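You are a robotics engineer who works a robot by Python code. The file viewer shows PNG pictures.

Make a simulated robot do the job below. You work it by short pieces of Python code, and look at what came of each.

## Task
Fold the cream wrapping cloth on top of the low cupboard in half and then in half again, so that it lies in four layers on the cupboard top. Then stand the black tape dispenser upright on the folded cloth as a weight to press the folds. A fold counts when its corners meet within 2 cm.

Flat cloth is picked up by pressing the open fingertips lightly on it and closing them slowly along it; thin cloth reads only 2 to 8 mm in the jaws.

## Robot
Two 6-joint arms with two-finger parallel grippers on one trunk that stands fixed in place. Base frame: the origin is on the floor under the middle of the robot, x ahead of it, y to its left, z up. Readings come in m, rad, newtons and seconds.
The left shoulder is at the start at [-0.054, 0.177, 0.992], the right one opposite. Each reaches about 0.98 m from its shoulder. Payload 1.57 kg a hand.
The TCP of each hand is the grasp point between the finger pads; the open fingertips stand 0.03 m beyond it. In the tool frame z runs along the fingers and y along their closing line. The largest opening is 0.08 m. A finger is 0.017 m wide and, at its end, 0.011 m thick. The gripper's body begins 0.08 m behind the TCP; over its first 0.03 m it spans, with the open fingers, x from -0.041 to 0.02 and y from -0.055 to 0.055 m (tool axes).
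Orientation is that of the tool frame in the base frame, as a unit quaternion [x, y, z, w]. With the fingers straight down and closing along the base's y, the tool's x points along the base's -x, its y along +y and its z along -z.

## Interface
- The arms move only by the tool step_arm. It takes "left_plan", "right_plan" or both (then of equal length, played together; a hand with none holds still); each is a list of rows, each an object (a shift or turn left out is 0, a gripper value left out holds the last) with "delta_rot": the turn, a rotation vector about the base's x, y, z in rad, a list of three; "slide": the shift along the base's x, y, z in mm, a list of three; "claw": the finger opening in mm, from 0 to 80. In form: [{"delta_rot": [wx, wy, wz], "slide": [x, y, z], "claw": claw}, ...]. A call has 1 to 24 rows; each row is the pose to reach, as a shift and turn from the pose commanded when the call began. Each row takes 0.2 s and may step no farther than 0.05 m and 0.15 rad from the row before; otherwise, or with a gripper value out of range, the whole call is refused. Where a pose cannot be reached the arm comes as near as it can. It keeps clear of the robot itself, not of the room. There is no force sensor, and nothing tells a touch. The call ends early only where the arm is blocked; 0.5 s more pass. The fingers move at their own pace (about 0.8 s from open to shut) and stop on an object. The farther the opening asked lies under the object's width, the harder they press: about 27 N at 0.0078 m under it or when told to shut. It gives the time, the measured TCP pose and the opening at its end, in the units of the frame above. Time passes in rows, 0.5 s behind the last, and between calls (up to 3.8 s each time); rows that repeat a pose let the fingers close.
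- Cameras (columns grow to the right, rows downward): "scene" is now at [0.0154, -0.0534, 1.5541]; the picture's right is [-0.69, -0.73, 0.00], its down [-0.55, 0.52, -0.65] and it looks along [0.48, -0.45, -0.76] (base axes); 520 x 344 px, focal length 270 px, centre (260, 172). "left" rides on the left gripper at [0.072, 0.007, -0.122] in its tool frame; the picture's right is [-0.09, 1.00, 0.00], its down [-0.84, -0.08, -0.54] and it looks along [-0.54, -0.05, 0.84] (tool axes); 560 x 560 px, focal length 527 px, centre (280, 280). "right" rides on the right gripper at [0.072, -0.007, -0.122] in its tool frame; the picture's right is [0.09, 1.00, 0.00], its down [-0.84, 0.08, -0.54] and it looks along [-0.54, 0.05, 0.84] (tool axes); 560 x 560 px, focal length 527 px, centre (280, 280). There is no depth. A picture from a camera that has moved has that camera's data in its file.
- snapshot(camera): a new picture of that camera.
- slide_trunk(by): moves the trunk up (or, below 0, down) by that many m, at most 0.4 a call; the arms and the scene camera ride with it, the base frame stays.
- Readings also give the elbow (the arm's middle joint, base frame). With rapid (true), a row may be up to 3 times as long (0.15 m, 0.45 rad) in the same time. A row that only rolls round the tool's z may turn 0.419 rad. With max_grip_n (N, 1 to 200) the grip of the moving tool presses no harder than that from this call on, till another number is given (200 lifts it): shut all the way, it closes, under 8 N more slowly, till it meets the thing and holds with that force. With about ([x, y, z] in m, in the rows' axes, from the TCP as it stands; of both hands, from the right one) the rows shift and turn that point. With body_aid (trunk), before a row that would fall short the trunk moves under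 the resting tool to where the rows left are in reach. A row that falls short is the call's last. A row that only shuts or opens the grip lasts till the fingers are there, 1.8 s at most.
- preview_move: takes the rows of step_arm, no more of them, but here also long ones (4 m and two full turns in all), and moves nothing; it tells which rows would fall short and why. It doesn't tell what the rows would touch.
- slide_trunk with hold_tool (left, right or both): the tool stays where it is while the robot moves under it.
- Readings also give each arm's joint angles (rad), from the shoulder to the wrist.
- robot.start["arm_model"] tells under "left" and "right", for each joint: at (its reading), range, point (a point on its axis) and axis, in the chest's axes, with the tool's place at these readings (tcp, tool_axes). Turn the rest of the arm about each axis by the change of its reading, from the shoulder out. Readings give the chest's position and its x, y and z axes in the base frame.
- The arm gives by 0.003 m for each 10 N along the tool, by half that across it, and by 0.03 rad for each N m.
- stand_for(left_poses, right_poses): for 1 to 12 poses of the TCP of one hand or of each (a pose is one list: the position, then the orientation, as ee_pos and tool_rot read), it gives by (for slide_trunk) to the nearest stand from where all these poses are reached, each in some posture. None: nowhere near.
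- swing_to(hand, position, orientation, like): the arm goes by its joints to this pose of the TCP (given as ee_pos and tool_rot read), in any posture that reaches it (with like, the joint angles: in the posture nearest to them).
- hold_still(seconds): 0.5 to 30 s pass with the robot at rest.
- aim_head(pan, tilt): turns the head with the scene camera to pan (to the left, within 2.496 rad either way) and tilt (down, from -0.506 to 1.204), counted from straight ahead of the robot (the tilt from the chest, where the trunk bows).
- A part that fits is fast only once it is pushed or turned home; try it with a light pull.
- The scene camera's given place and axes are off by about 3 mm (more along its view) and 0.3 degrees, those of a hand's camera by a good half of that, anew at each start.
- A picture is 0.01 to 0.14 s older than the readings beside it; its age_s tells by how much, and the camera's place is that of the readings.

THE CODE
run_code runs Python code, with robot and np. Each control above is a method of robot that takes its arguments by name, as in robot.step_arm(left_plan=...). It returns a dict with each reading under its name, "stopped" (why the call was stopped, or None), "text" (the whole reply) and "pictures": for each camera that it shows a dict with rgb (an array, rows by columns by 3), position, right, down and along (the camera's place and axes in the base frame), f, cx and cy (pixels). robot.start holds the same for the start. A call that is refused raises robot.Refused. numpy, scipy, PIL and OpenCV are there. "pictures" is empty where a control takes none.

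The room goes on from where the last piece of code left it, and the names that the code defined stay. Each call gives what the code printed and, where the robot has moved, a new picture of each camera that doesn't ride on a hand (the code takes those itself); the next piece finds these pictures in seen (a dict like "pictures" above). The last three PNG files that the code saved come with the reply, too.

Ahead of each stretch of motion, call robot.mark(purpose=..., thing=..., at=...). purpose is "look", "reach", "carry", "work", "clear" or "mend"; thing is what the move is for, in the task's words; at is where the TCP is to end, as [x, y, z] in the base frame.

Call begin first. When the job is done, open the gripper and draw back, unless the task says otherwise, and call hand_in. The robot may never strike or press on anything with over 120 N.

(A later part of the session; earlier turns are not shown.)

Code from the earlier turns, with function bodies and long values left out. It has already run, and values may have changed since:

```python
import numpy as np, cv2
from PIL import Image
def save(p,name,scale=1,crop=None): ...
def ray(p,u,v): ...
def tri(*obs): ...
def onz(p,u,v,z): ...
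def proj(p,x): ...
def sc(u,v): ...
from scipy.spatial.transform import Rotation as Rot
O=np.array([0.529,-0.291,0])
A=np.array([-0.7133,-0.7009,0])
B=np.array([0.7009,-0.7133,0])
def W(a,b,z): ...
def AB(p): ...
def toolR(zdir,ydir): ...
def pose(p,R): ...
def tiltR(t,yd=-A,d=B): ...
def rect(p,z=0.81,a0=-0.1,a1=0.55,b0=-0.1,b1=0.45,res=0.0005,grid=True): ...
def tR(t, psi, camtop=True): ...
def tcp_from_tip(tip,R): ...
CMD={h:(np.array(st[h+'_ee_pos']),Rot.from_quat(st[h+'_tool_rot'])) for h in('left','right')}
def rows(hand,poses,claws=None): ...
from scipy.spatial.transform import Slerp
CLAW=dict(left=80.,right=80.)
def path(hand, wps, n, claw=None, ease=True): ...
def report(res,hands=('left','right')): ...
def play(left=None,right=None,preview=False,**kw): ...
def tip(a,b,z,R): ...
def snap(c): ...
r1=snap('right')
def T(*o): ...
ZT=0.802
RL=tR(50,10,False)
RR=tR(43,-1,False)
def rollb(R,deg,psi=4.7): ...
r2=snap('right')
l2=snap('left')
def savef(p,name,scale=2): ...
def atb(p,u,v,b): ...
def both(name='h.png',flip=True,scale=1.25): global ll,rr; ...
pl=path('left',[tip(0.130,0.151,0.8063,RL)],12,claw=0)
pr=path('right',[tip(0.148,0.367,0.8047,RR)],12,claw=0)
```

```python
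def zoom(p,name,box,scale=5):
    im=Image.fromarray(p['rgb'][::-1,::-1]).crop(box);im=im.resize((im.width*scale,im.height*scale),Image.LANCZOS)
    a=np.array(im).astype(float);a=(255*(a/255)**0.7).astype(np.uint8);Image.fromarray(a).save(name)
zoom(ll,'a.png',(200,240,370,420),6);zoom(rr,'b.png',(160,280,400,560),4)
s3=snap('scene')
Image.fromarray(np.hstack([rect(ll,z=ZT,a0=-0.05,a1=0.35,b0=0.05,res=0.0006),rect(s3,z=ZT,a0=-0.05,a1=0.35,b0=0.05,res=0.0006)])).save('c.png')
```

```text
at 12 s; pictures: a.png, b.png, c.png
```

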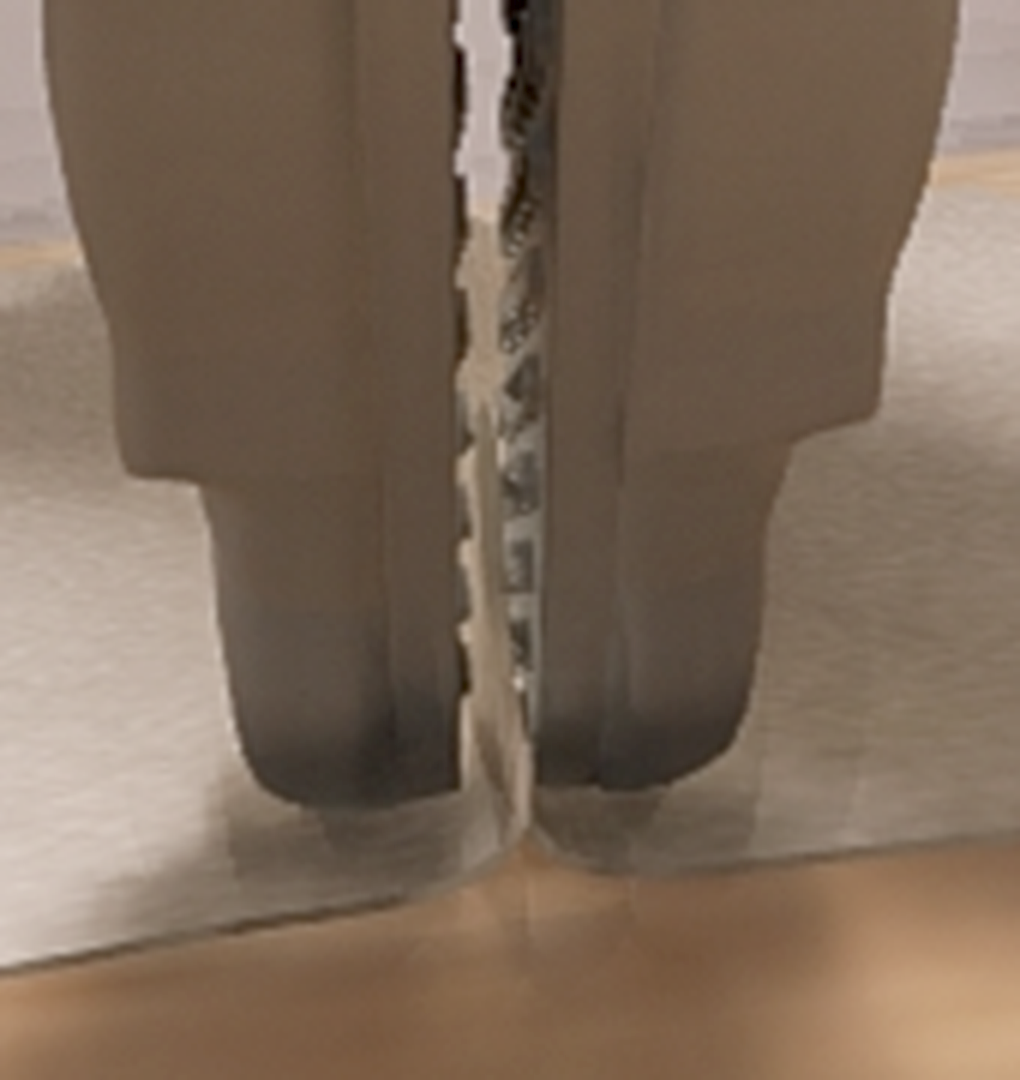

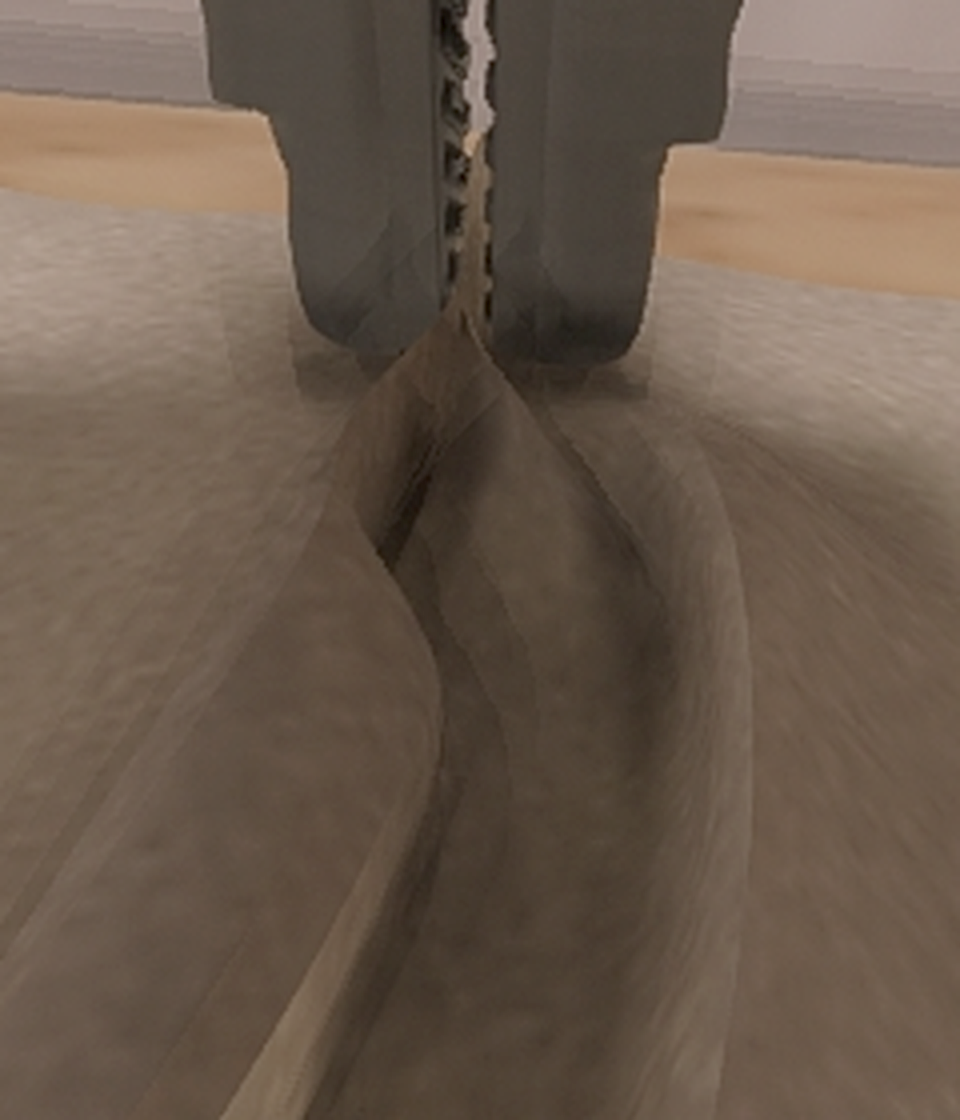

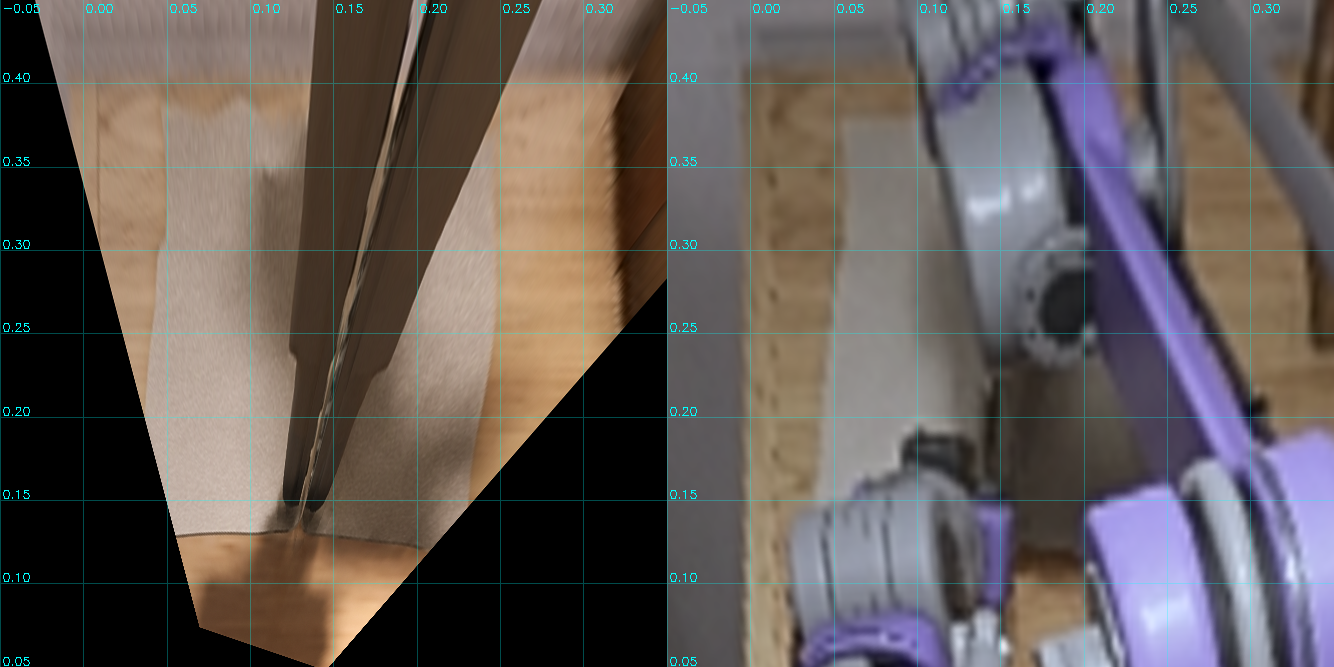

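```python
def wp2(dl):
    # dl: list of (da,db,z,roll) shifts of both tips from the pinch
    L=[tip(0.130+da,0.151+db,z,rollb(RL,ro)) for da,db,z,ro in dl]
    R_=[tip(0.148+da,0.367+db+0.001,z-0.0015,rollb(RR,ro)) for da,db,z,ro in dl]
    return L,R_
L,R_=wp2([(0.0,-0.003,0.85,0),(0.008,-0.018,0.905,0),(0.035,-0.065,0.928,0),(0.06,-0.098,0.93,0)])
pl=path('left',L,16);pr=path('right',R_,16)
play(pl,pr,preview=True)
robot.mark(purpose='work',thing='cream wrapping cloth',at=[float(v) for v in R_[-1][0]])
play(pl,pr)
both();s4=snap('scene');save(s4,'s.png',5,(160,60,400,240))
```

```text
every row is in reach
stopped None t 15.6 chest [-0.0839, 0.0003, 0.9966]
left tip ab [0.1908 0.0541 0.9304] err mm [0.9 1.2 0.4] rot err 0.004 grip 0.0021 q [-0.93, 0.653, 0.0, 1.967, -0.073, 0.618, -0.054]
right tip ab [0.2071 0.27   0.929 ] err mm [-0.7 -0.   0.5] rot err 0.007 grip 0.0022 q [0.606, 0.564, 0.0, 1.897, -0.087, 0.716, 0.253]
at 16 s; pictures: scene, h.png, s.png
```

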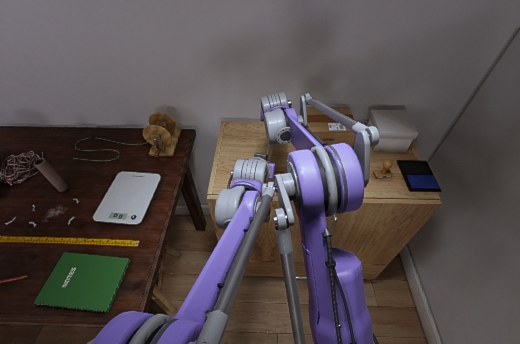

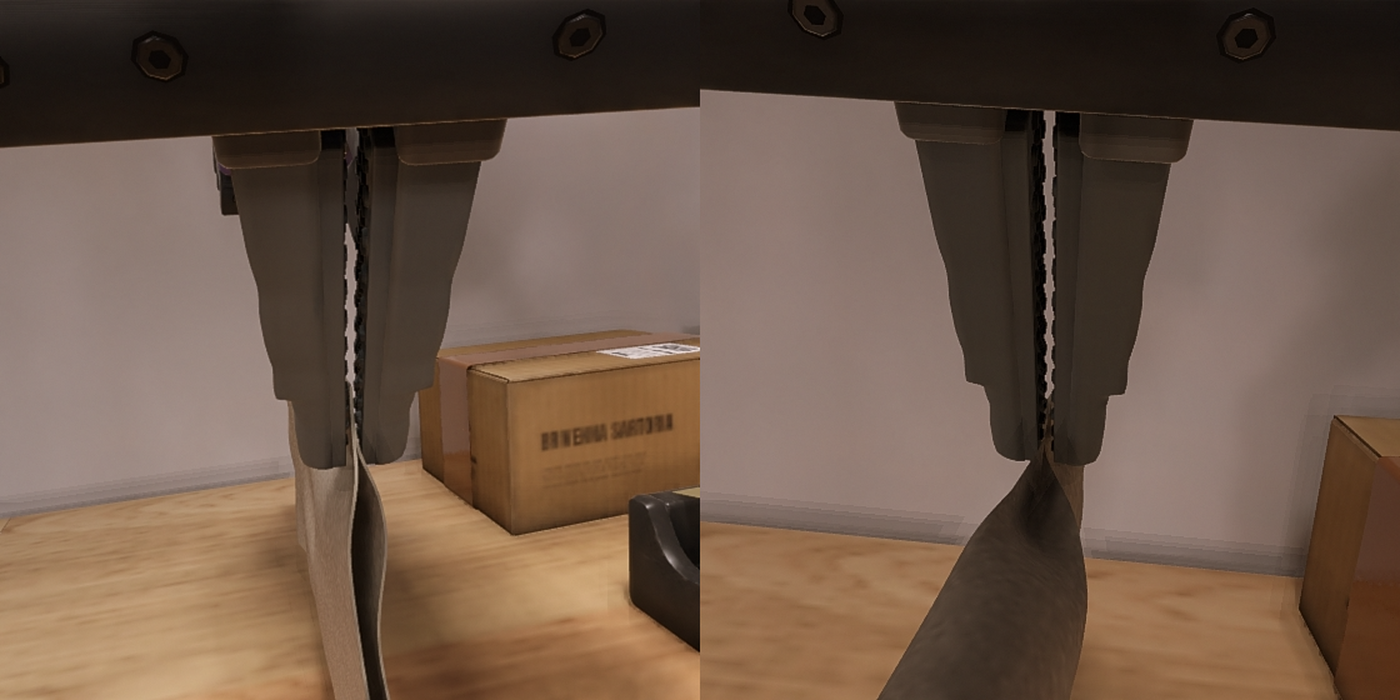

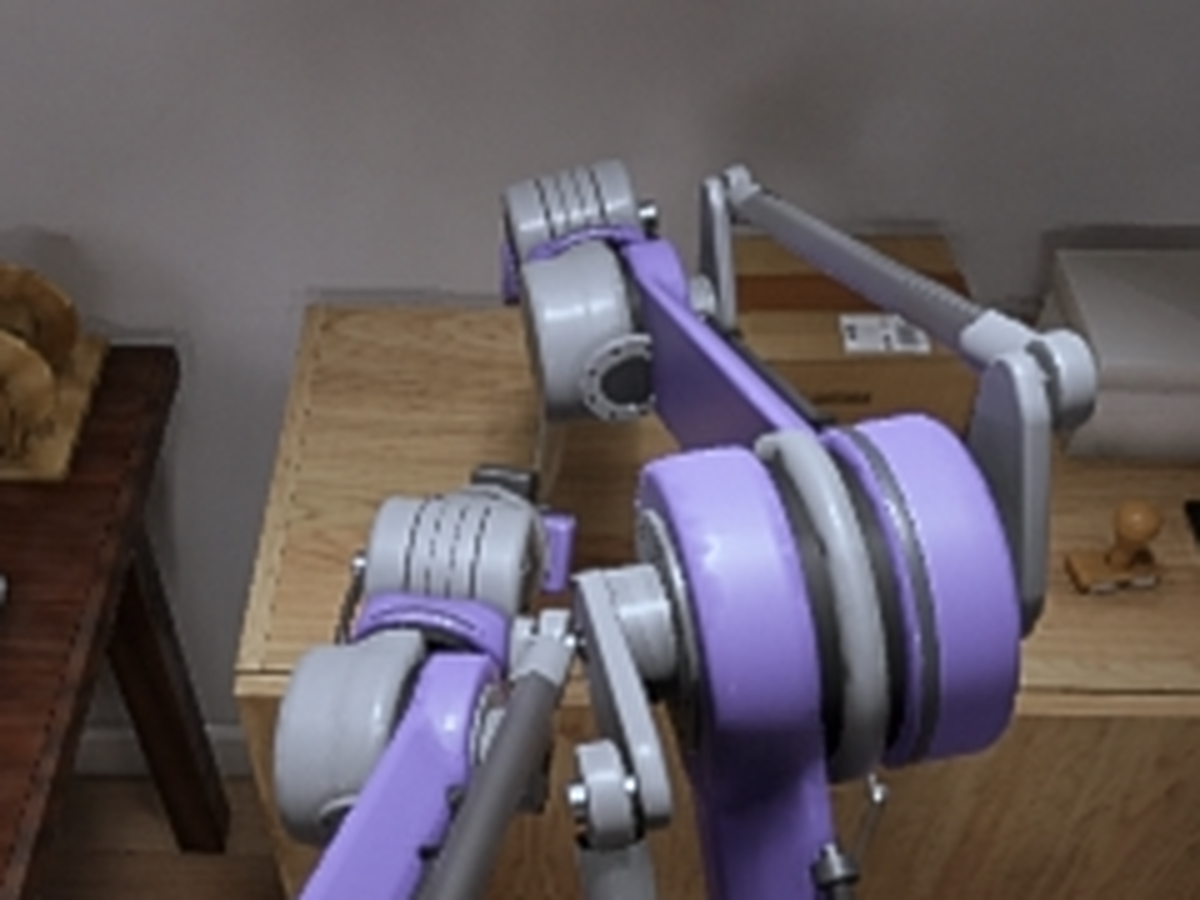

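```python
L,R_=wp2([(0.04,-0.097,0.905,-5),(0.0,-0.094,0.875,-15),(-0.04,-0.091,0.843,-25),(-0.064,-0.089,0.820,-30)])
pl=path('left',L,16);pr=path('right',R_,16)
play(pl,pr,preview=True)
robot.mark(purpose='work',thing='cream wrapping cloth',at=[float(v) for v in R_[-1][0]])
play(pl,pr)
both();s4=snap('scene');save(s4,'s.png',5,(160,60,400,240))
```

```text
every row is in reach
stopped None t 19.7 chest [-0.0838, 0.0003, 0.9967]
left tip ab [0.0666 0.0624 0.8187] err mm [ 0.7  0.4 -1.3] rot err 0.004 grip 0.0021 q [-0.583, 0.92, 0.0, 2.157, 0.843, 0.822, -0.56]
right tip ab [0.0827 0.2777 0.8178] err mm [-1.3 -1.3 -0.6] rot err 0.003 grip 0.0022 q [0.281, 1.0, 0.0, 1.883, -0.763, 1.072, 0.552]
at 20 s; pictures: scene, h.png, s.png
```

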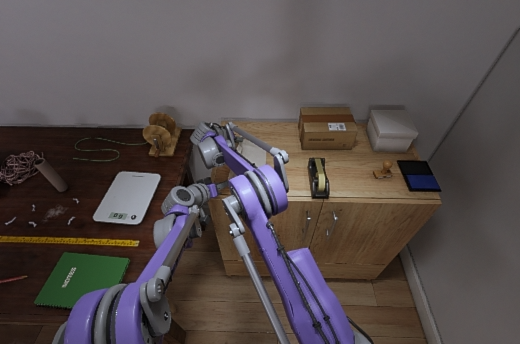

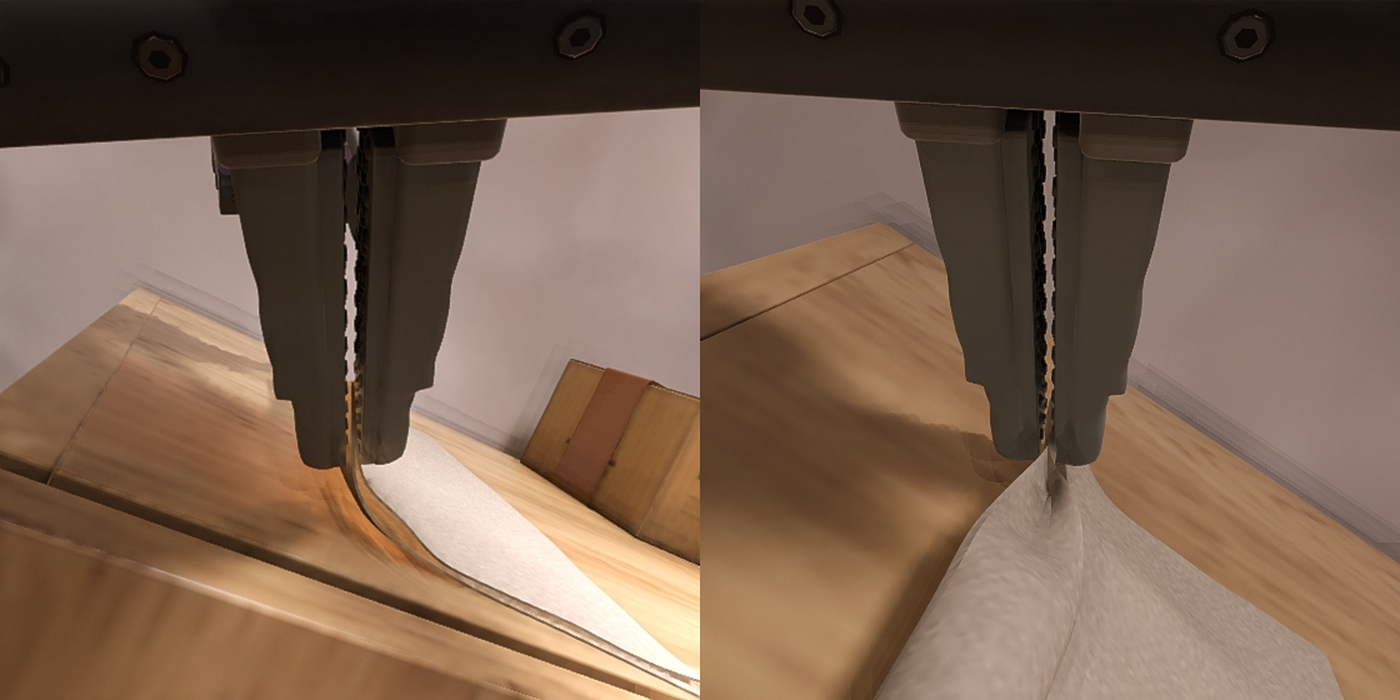

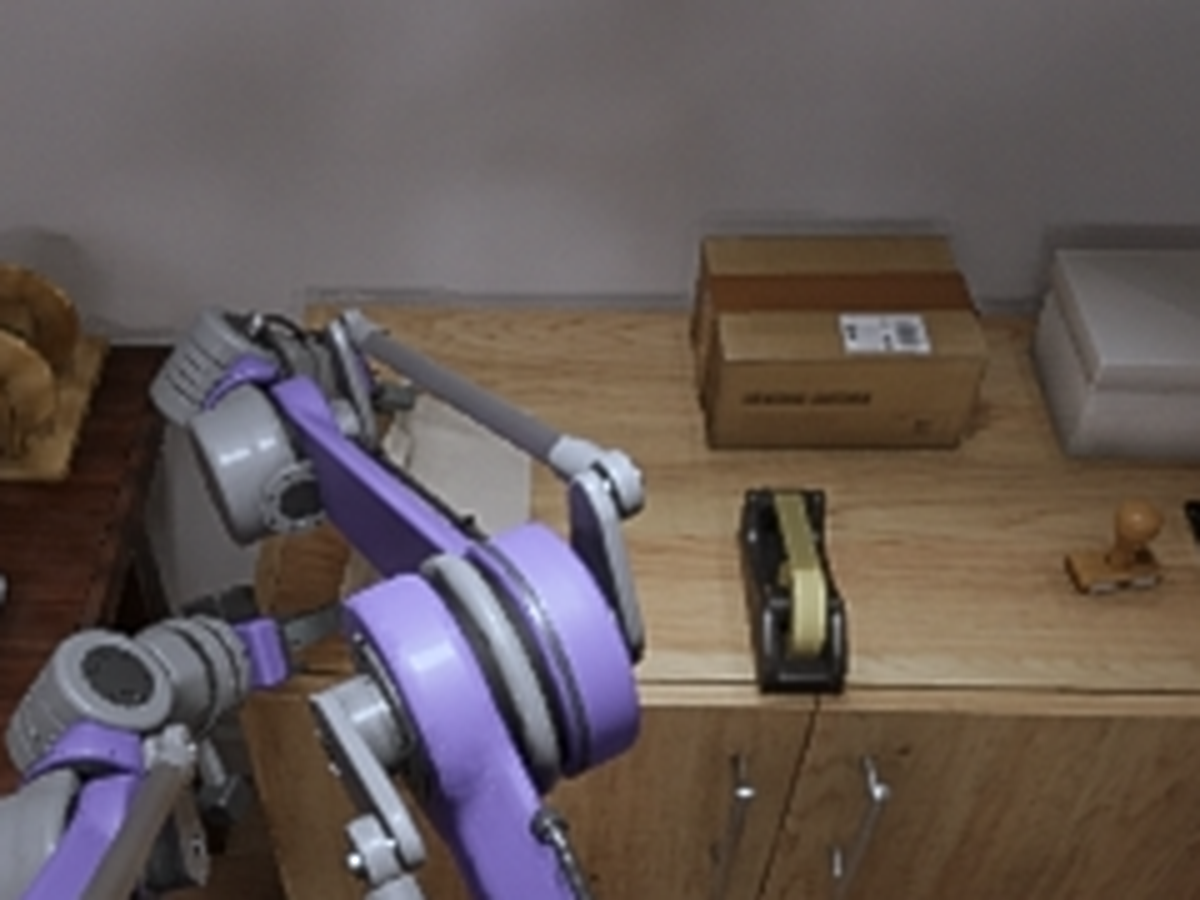

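```python
def chain(hand,segs):
    keep=(CMD[hand],CLAW[hand]);P=[];C=[]
    for wps,n,claw in segs:
        p,c=path(hand,wps,n,claw=claw if claw is not None else CLAW[hand]);P+=p;C+=c
        CMD[hand]=p[-1];CLAW[hand]=c[-1]
    CMD[hand],CLAW[hand]=keep
    return P,C
L,R_=wp2([(-0.070,-0.089,0.826,-30),(-0.088,-0.095,0.852,-27)])
RR2=tR(0,-85,False);RL2=tR(32,15,False)
pl=chain('left',[([L[0]],4,28),([L[1],tip(0.03,0.04,0.93,RL2)],20,None)])
pr=chain('right',[([R_[0]],4,28),([R_[1],tip(0.09,0.23,0.93,Slerp([0,1],Rot.concatenate([R_[1][1],RR2]))(0.4)),tip(0.16,0.165,0.98,RR2)],20,None)])
pr=(pr[0],pr[1][:8]+[60.]*16)
pl=(pl[0],pl[1][:8]+[36.]*16)
print(max((pr[0][i+1][1]*pr[0][i][1].inv()).magnitude() for i in range(23)))
play(pl,pr,preview=True)
```

```text
0.09883026914376744
every row is in reach
at 20 s; pictures: scene
```

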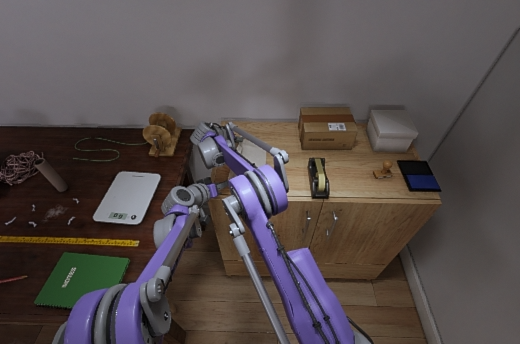

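```python
robot.mark(purpose='clear',thing='cream wrapping cloth',at=[float(v) for v in pr[0][-1][0]])
play(pl,pr)
both();s5=snap('scene');r5,l5=rr,ll
save(s5,'s.png',5,(160,60,400,240))
kw=dict(z=ZT+0.001,a0=-0.03,a1=0.27,b0=-0.02,b1=0.34,res=0.0005)
Image.fromarray(np.hstack([rect(p,**kw) for p in(ll,rr,s5)])).save('c.png')
```

```text
stopped None t 24.9 chest [-0.0839, 0.0002, 0.9966]
left tip ab [0.0303 0.0413 0.9284] err mm [ 0.3  1.4 -1.5] rot err 0.005 grip 0.0362 q [-0.679, 0.723, 0.0, 1.681, 0.148, 0.951, -0.457]
right tip ab [0.1596 0.1637 0.9811] err mm [-0.2 -1.4  1.1] rot err 0.008 grip 0.0602 q [0.565, 0.75, 0.0, 1.358, 0.082, 1.449, -1.26]
at 25 s; pictures: scene, h.png, s.png, c.png
```

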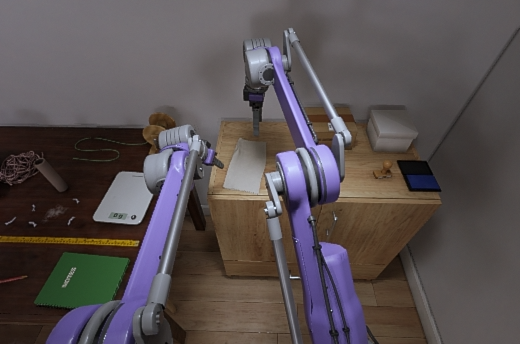

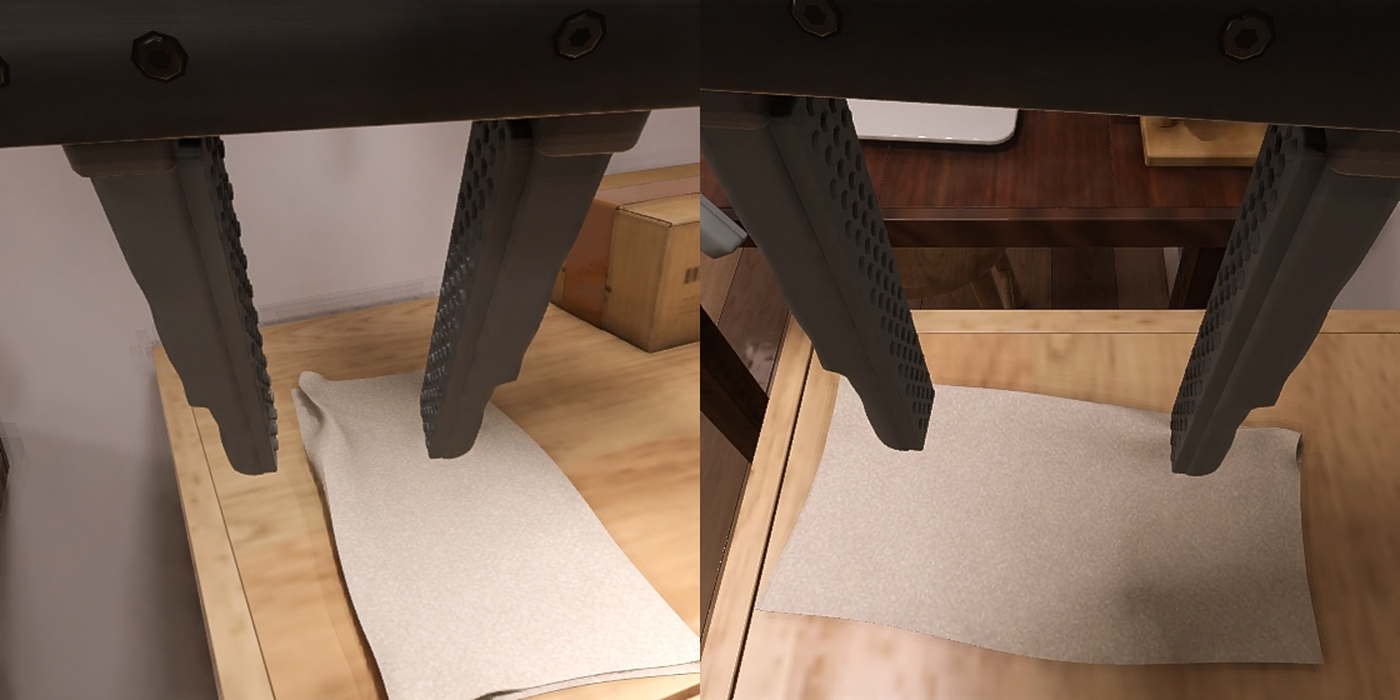

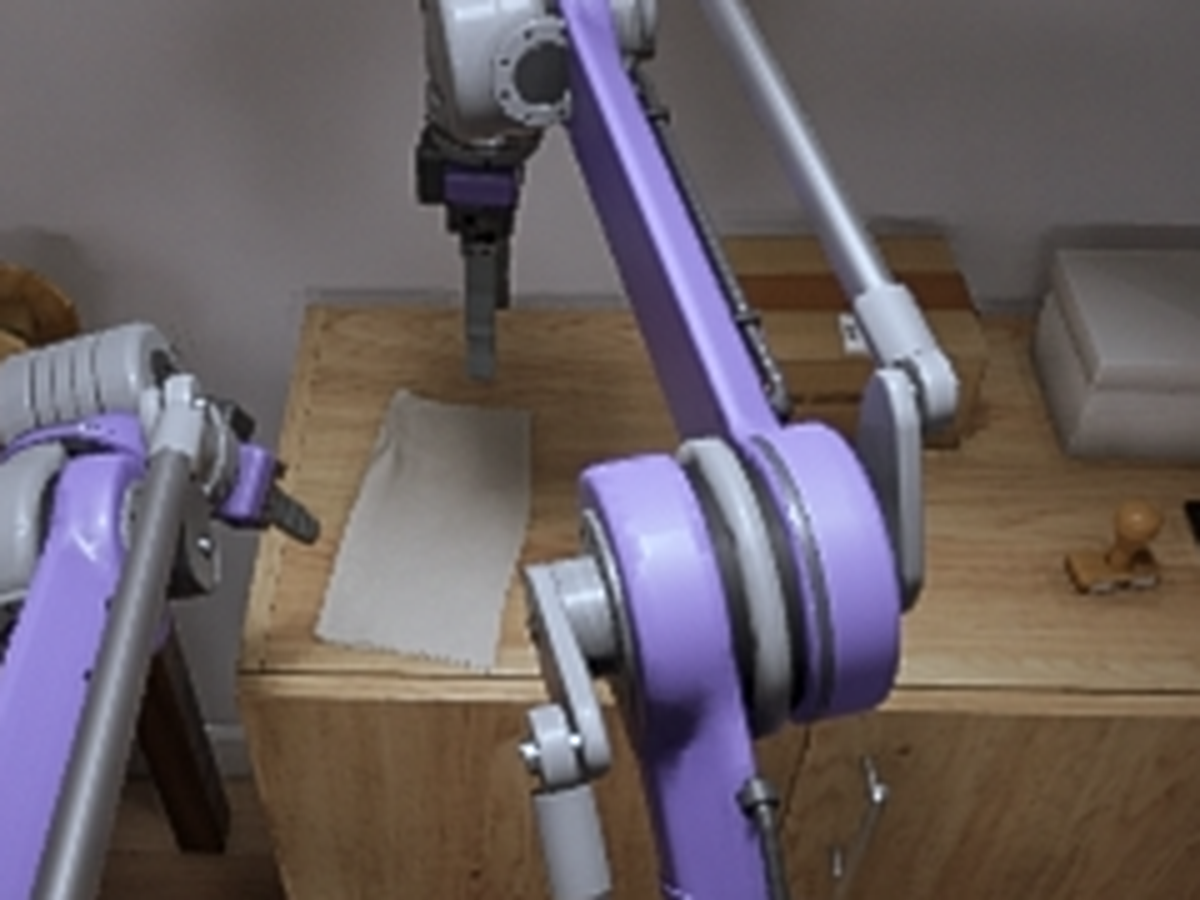

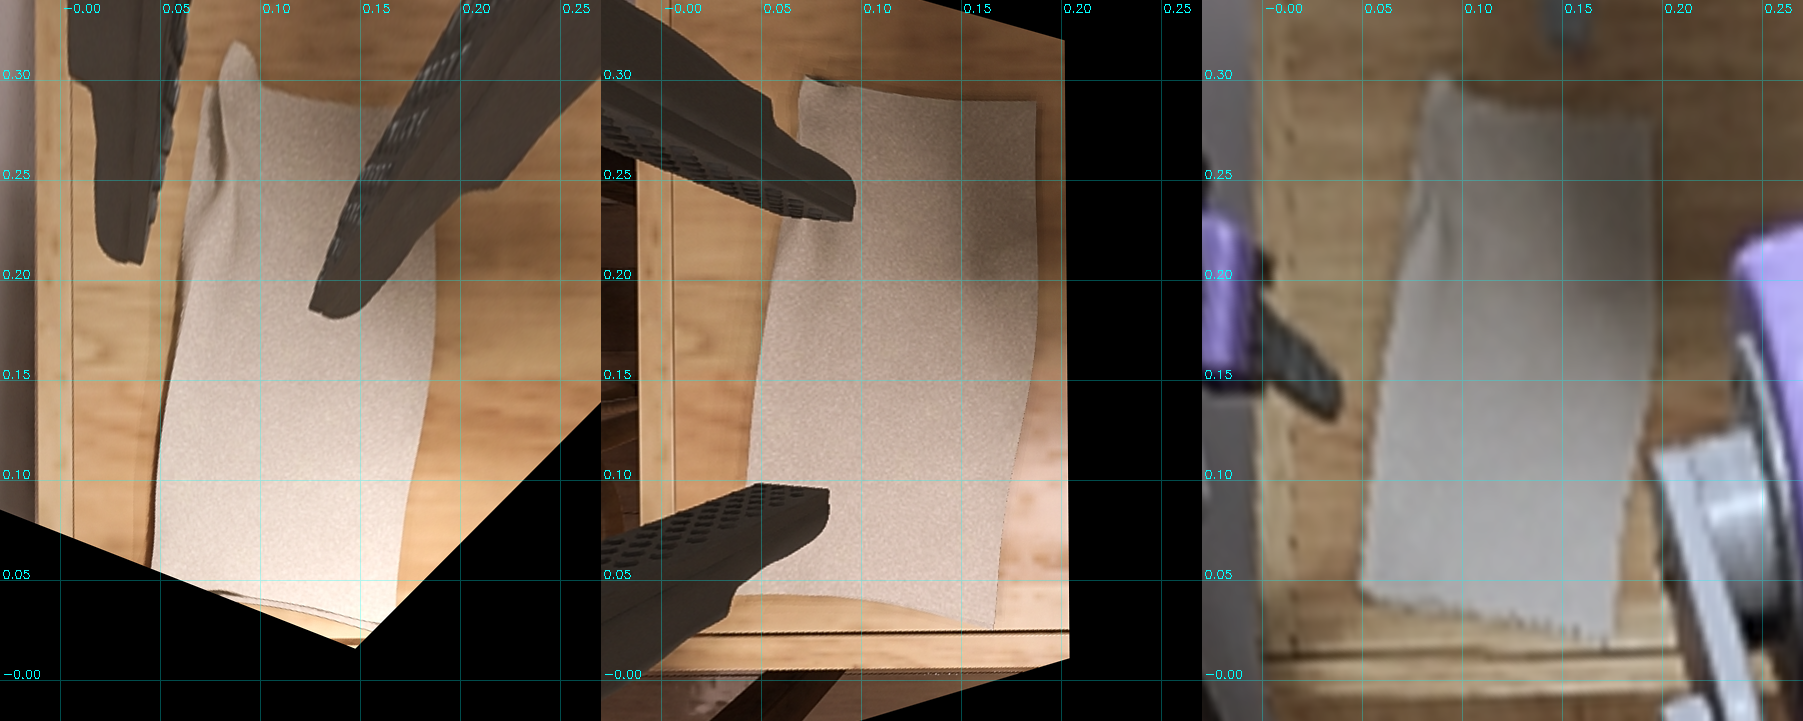

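```python
zoom(rr,'a.png',(20,280,520,560),3)
zoom(ll,'b.png',(220,280,560,560),4)
print('farcrease',T((ll,559-248,559-298),(rr,559-479,559-345)))
```

```text
farcrease (array([0.0829, 0.2928, 0.8176]), [0.0045, 0.0045])
at 25 s; pictures: a.png, b.png
```

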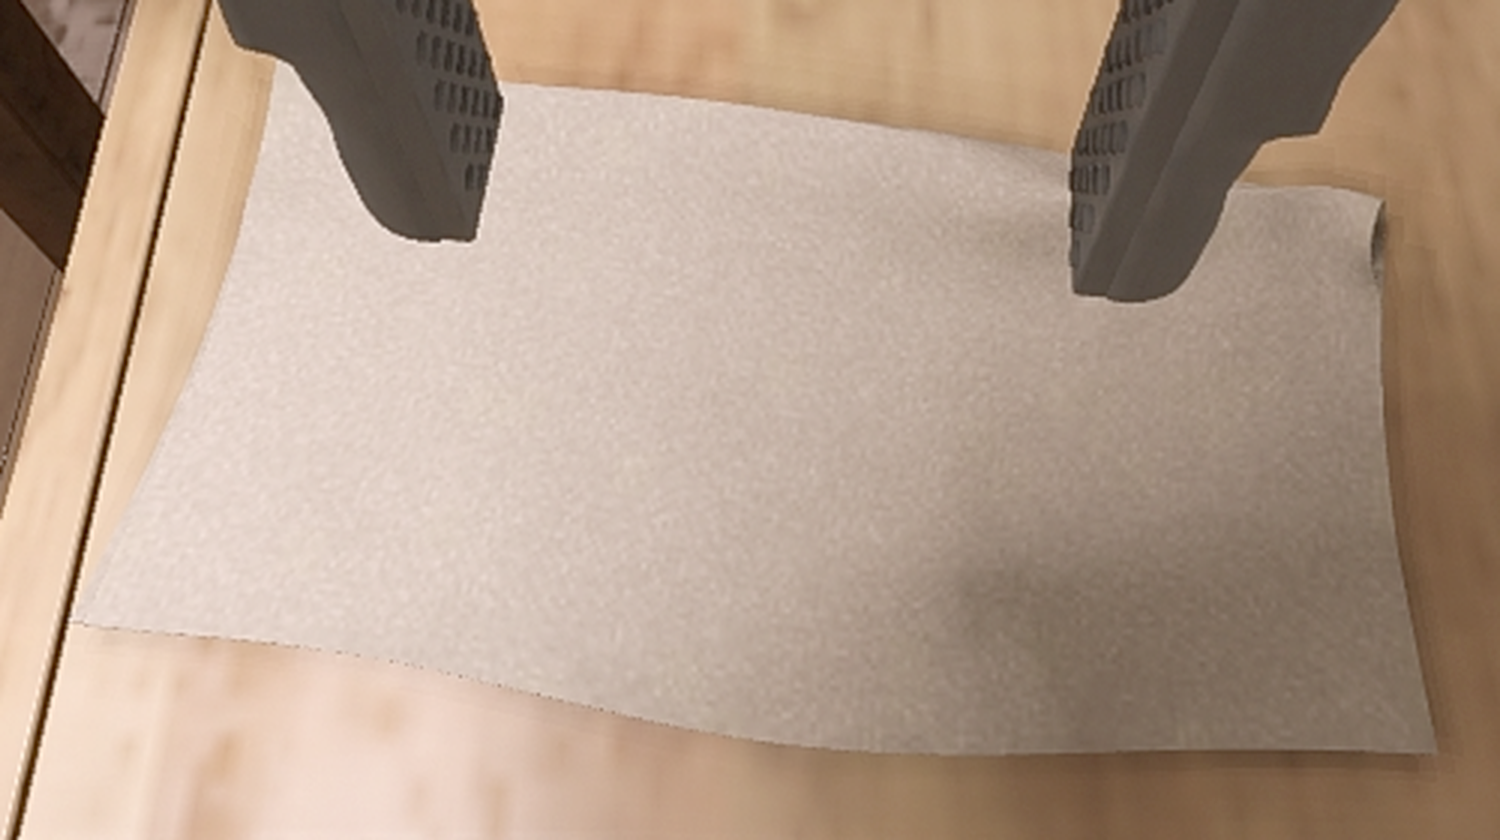

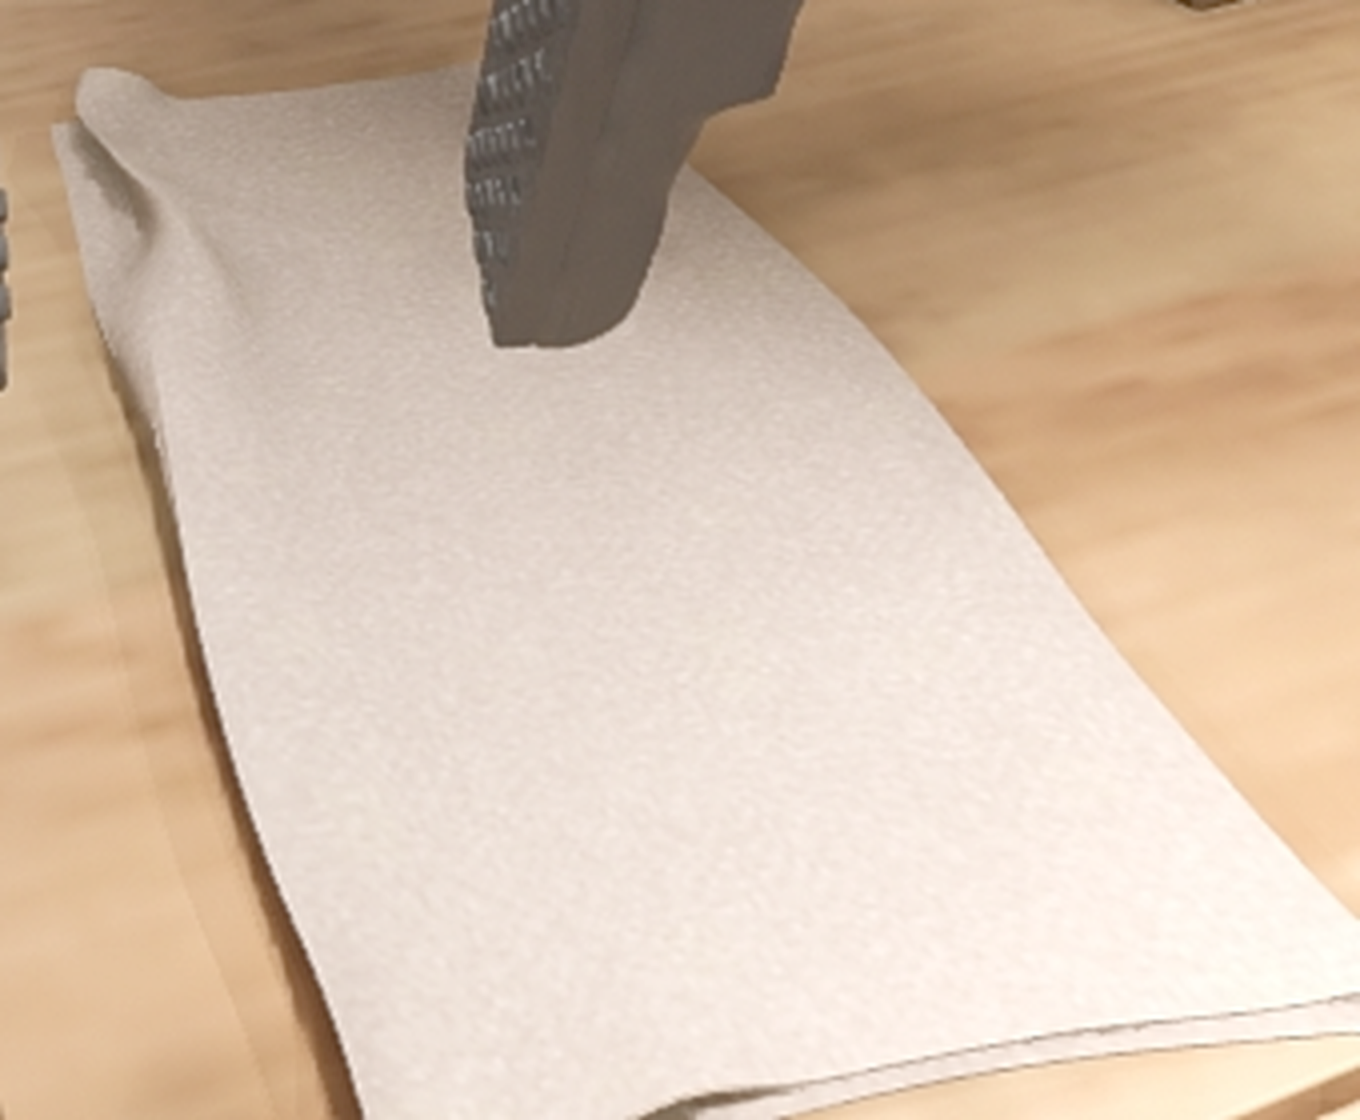

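```python
RL3=tR(54,8,False);RR3=tR(20,-85,False)
def rolla(R,deg):
    ax=np.cos(np.radians(95))*B+np.sin(np.radians(95))*A
    return Rot.from_rotvec(ax*np.radians(deg))*R
print(AB(O+rolla(RR3,35).apply([0,0,1])).round(2))
L=[tip(0.058,0.16,0.85,RL3),tip(0.062,0.176,0.808,RL3),tip(0.073,0.175,0.808,RL3),tip(0.085,0.178,0.925,RL3),tip(0.085,0.19,0.925,RL3),tip(0.075,0.07,0.82,RL3)]
R_=[tip(0.16,0.16,0.85,RR3),tip(0.16,0.16,0.803,RR3),tip(0.16,0.16,0.803,RR3),tip(0.172,0.163,0.925,RR3),tip(0.172,0.175,0.925,RR3),tip(0.162,0.055,0.82,rolla(RR3,35))]
print(robot.preview_move(left_plan=rows('left',L),right_plan=rows('right',R_))['text'])
for z in(0.803,0.807):
  print(z,[AB(onz(rr,559.5-(20+u/3),559.5-(280+v/3),z))[:2].round(4) for u,v in((72,622),(1437,752),(1383,203),(272,70),(800,112),(730,738))])
  print(z,[AB(onz(ll,559.5-(220+u/4),559.5-(280+v/4),z))[:2].round(4) for u,v in((52,125),(180,520),(195,610),(235,770))])
```

```text
[-0.29  0.57 -0.77]
every row is in reach
0.803 [array([0.1662, 0.0261]), array([0.1874, 0.2899]), array([0.0729, 0.3027]), array([0.0399, 0.0424]), array([0.0503, 0.1694]), array([0.186 , 0.1561])]
0.803 [array([0.0729, 0.2963]), array([0.0581, 0.1623]), array([0.0538, 0.1419]), array([0.049 , 0.1101])]
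0.807 [array([0.167 , 0.0278]), array([0.1879, 0.2884]), array([0.0748, 0.3011]), array([0.0423, 0.0439]), array([0.0525, 0.1693]), array([0.1866, 0.1562])]
0.807 [array([0.0713, 0.2891]), array([0.0568, 0.1576]), array([0.0526, 0.1376]), array([0.0478, 0.1063])]
at 25 s; pictures: scene
```

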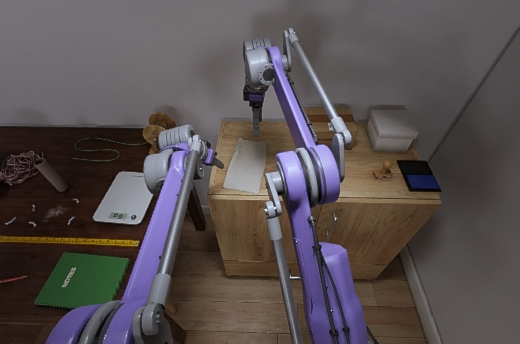

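```python
pl=path('left',[tip(0.060,0.16,0.86,tR(51,9,False)),tip(0.064,0.176,0.828,RL3),tip(0.064,0.176,0.809,RL3)],14,claw=22)
pr=path('right',[tip(0.160,0.160,0.86,RR3),tip(0.160,0.159,0.825,RR3),tip(0.160,0.159,0.8035,RR3)],14,claw=44)
pl=(pl[0],[22.]*14);pr=(pr[0],[44.]*14)
robot.mark(purpose='reach',thing='cream wrapping cloth',at=[float(v) for v in pr[0][-1][0]])
play(pl,pr)
both()
```

```text
stopped None t 28.1 chest [-0.0841, 0.0006, 0.9967]
left tip ab [0.0644 0.1766 0.8088] err mm [ 0.3  0.7 -0. ] rot err 0.006 grip 0.0226 q [-0.723, 1.182, 0.0, 1.859, 0.225, 0.56, -0.396]
right tip ab [0.1584 0.1595 0.8043] err mm [-1.7  0.4  0.8] rot err 0.004 grip 0.0438 q [0.663, 0.796, 0.0, 1.962, 0.431, 1.391, -1.408]
at 28 s; pictures: scene, h.png
```

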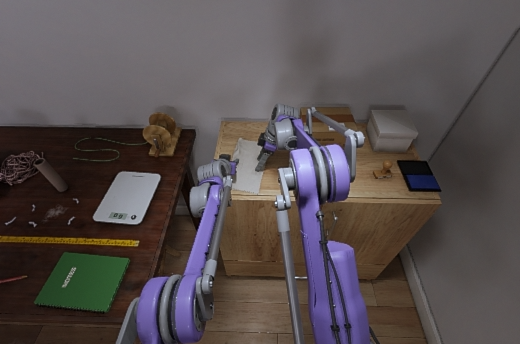

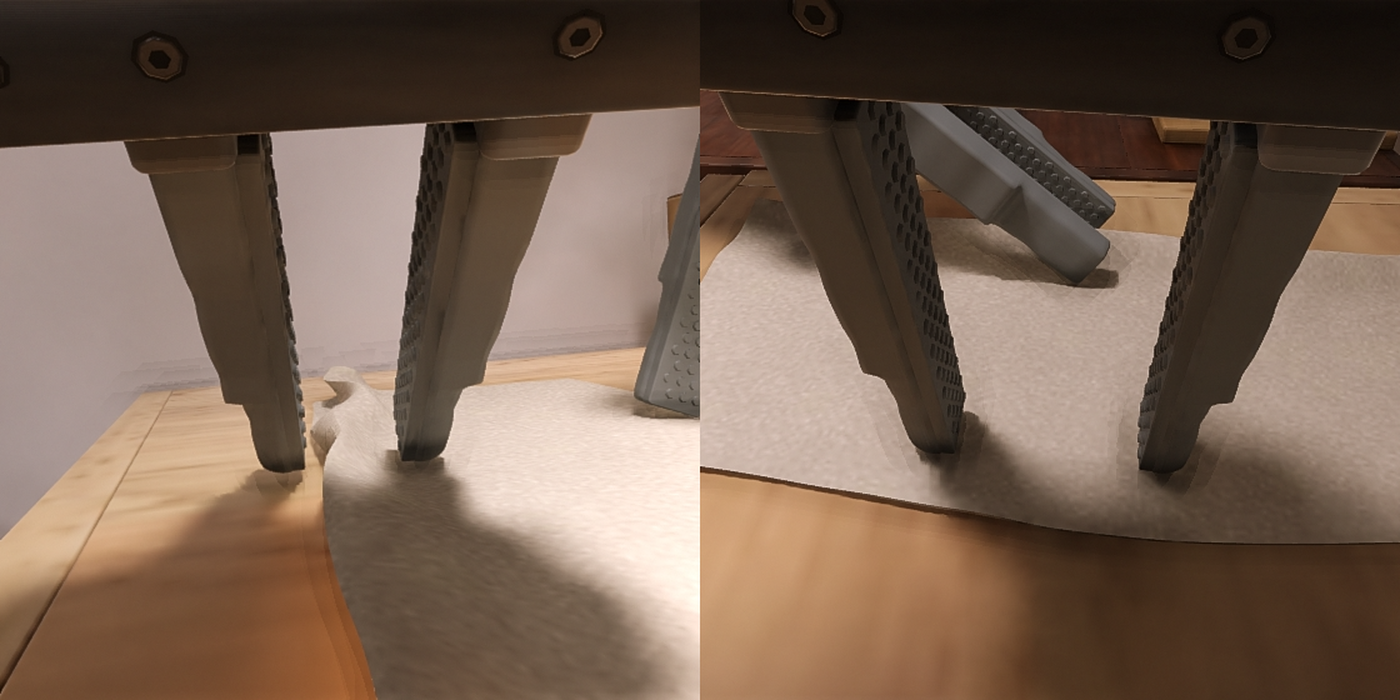

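```python
n=13
PL=[tip(0.064+0.010*np.clip((i-1)/5,0,1),0.176-0.0014*np.clip((i-1)/5,0,1),0.8073,RL3) for i in range(1,n+1)]
CL=[22*(1-np.clip((i-1)/5,0,1)) for i in range(1,n+1)]
PR=[tip(0.160,0.159,0.802,RR3)]*n
CR=[44*(1-np.clip((i-3)/10,0,1)) for i in range(1,n+1)]
robot.mark(purpose='work',thing='cream wrapping cloth',at=[float(v) for v in PR[-1][0]])
play((PL,CL),(PR,CR))
both();s6=snap('scene');save(s6,'s.png',8,(200,110,320,210))
zoom(rr,'a.png',(130,250,430,480),4)
```

```text
stopped None t 31.5 chest [-0.0851, 0.0006, 0.9962]
left tip ab [0.0731 0.1753 0.8088] err mm [-1.   0.7  1.5] rot err 0.004 grip 0.0021 q [-0.735, 1.173, 0.0, 1.876, 0.209, 0.552, -0.377]
right tip ab [0.1589 0.1582 0.8052] err mm [-1.1 -0.8  3.2] rot err 0.002 grip 0.0016 q [0.665, 0.799, 0.0, 1.962, 0.436, 1.393, -1.408]
at 32 s; pictures: scene, h.png, s.png, a.png
```

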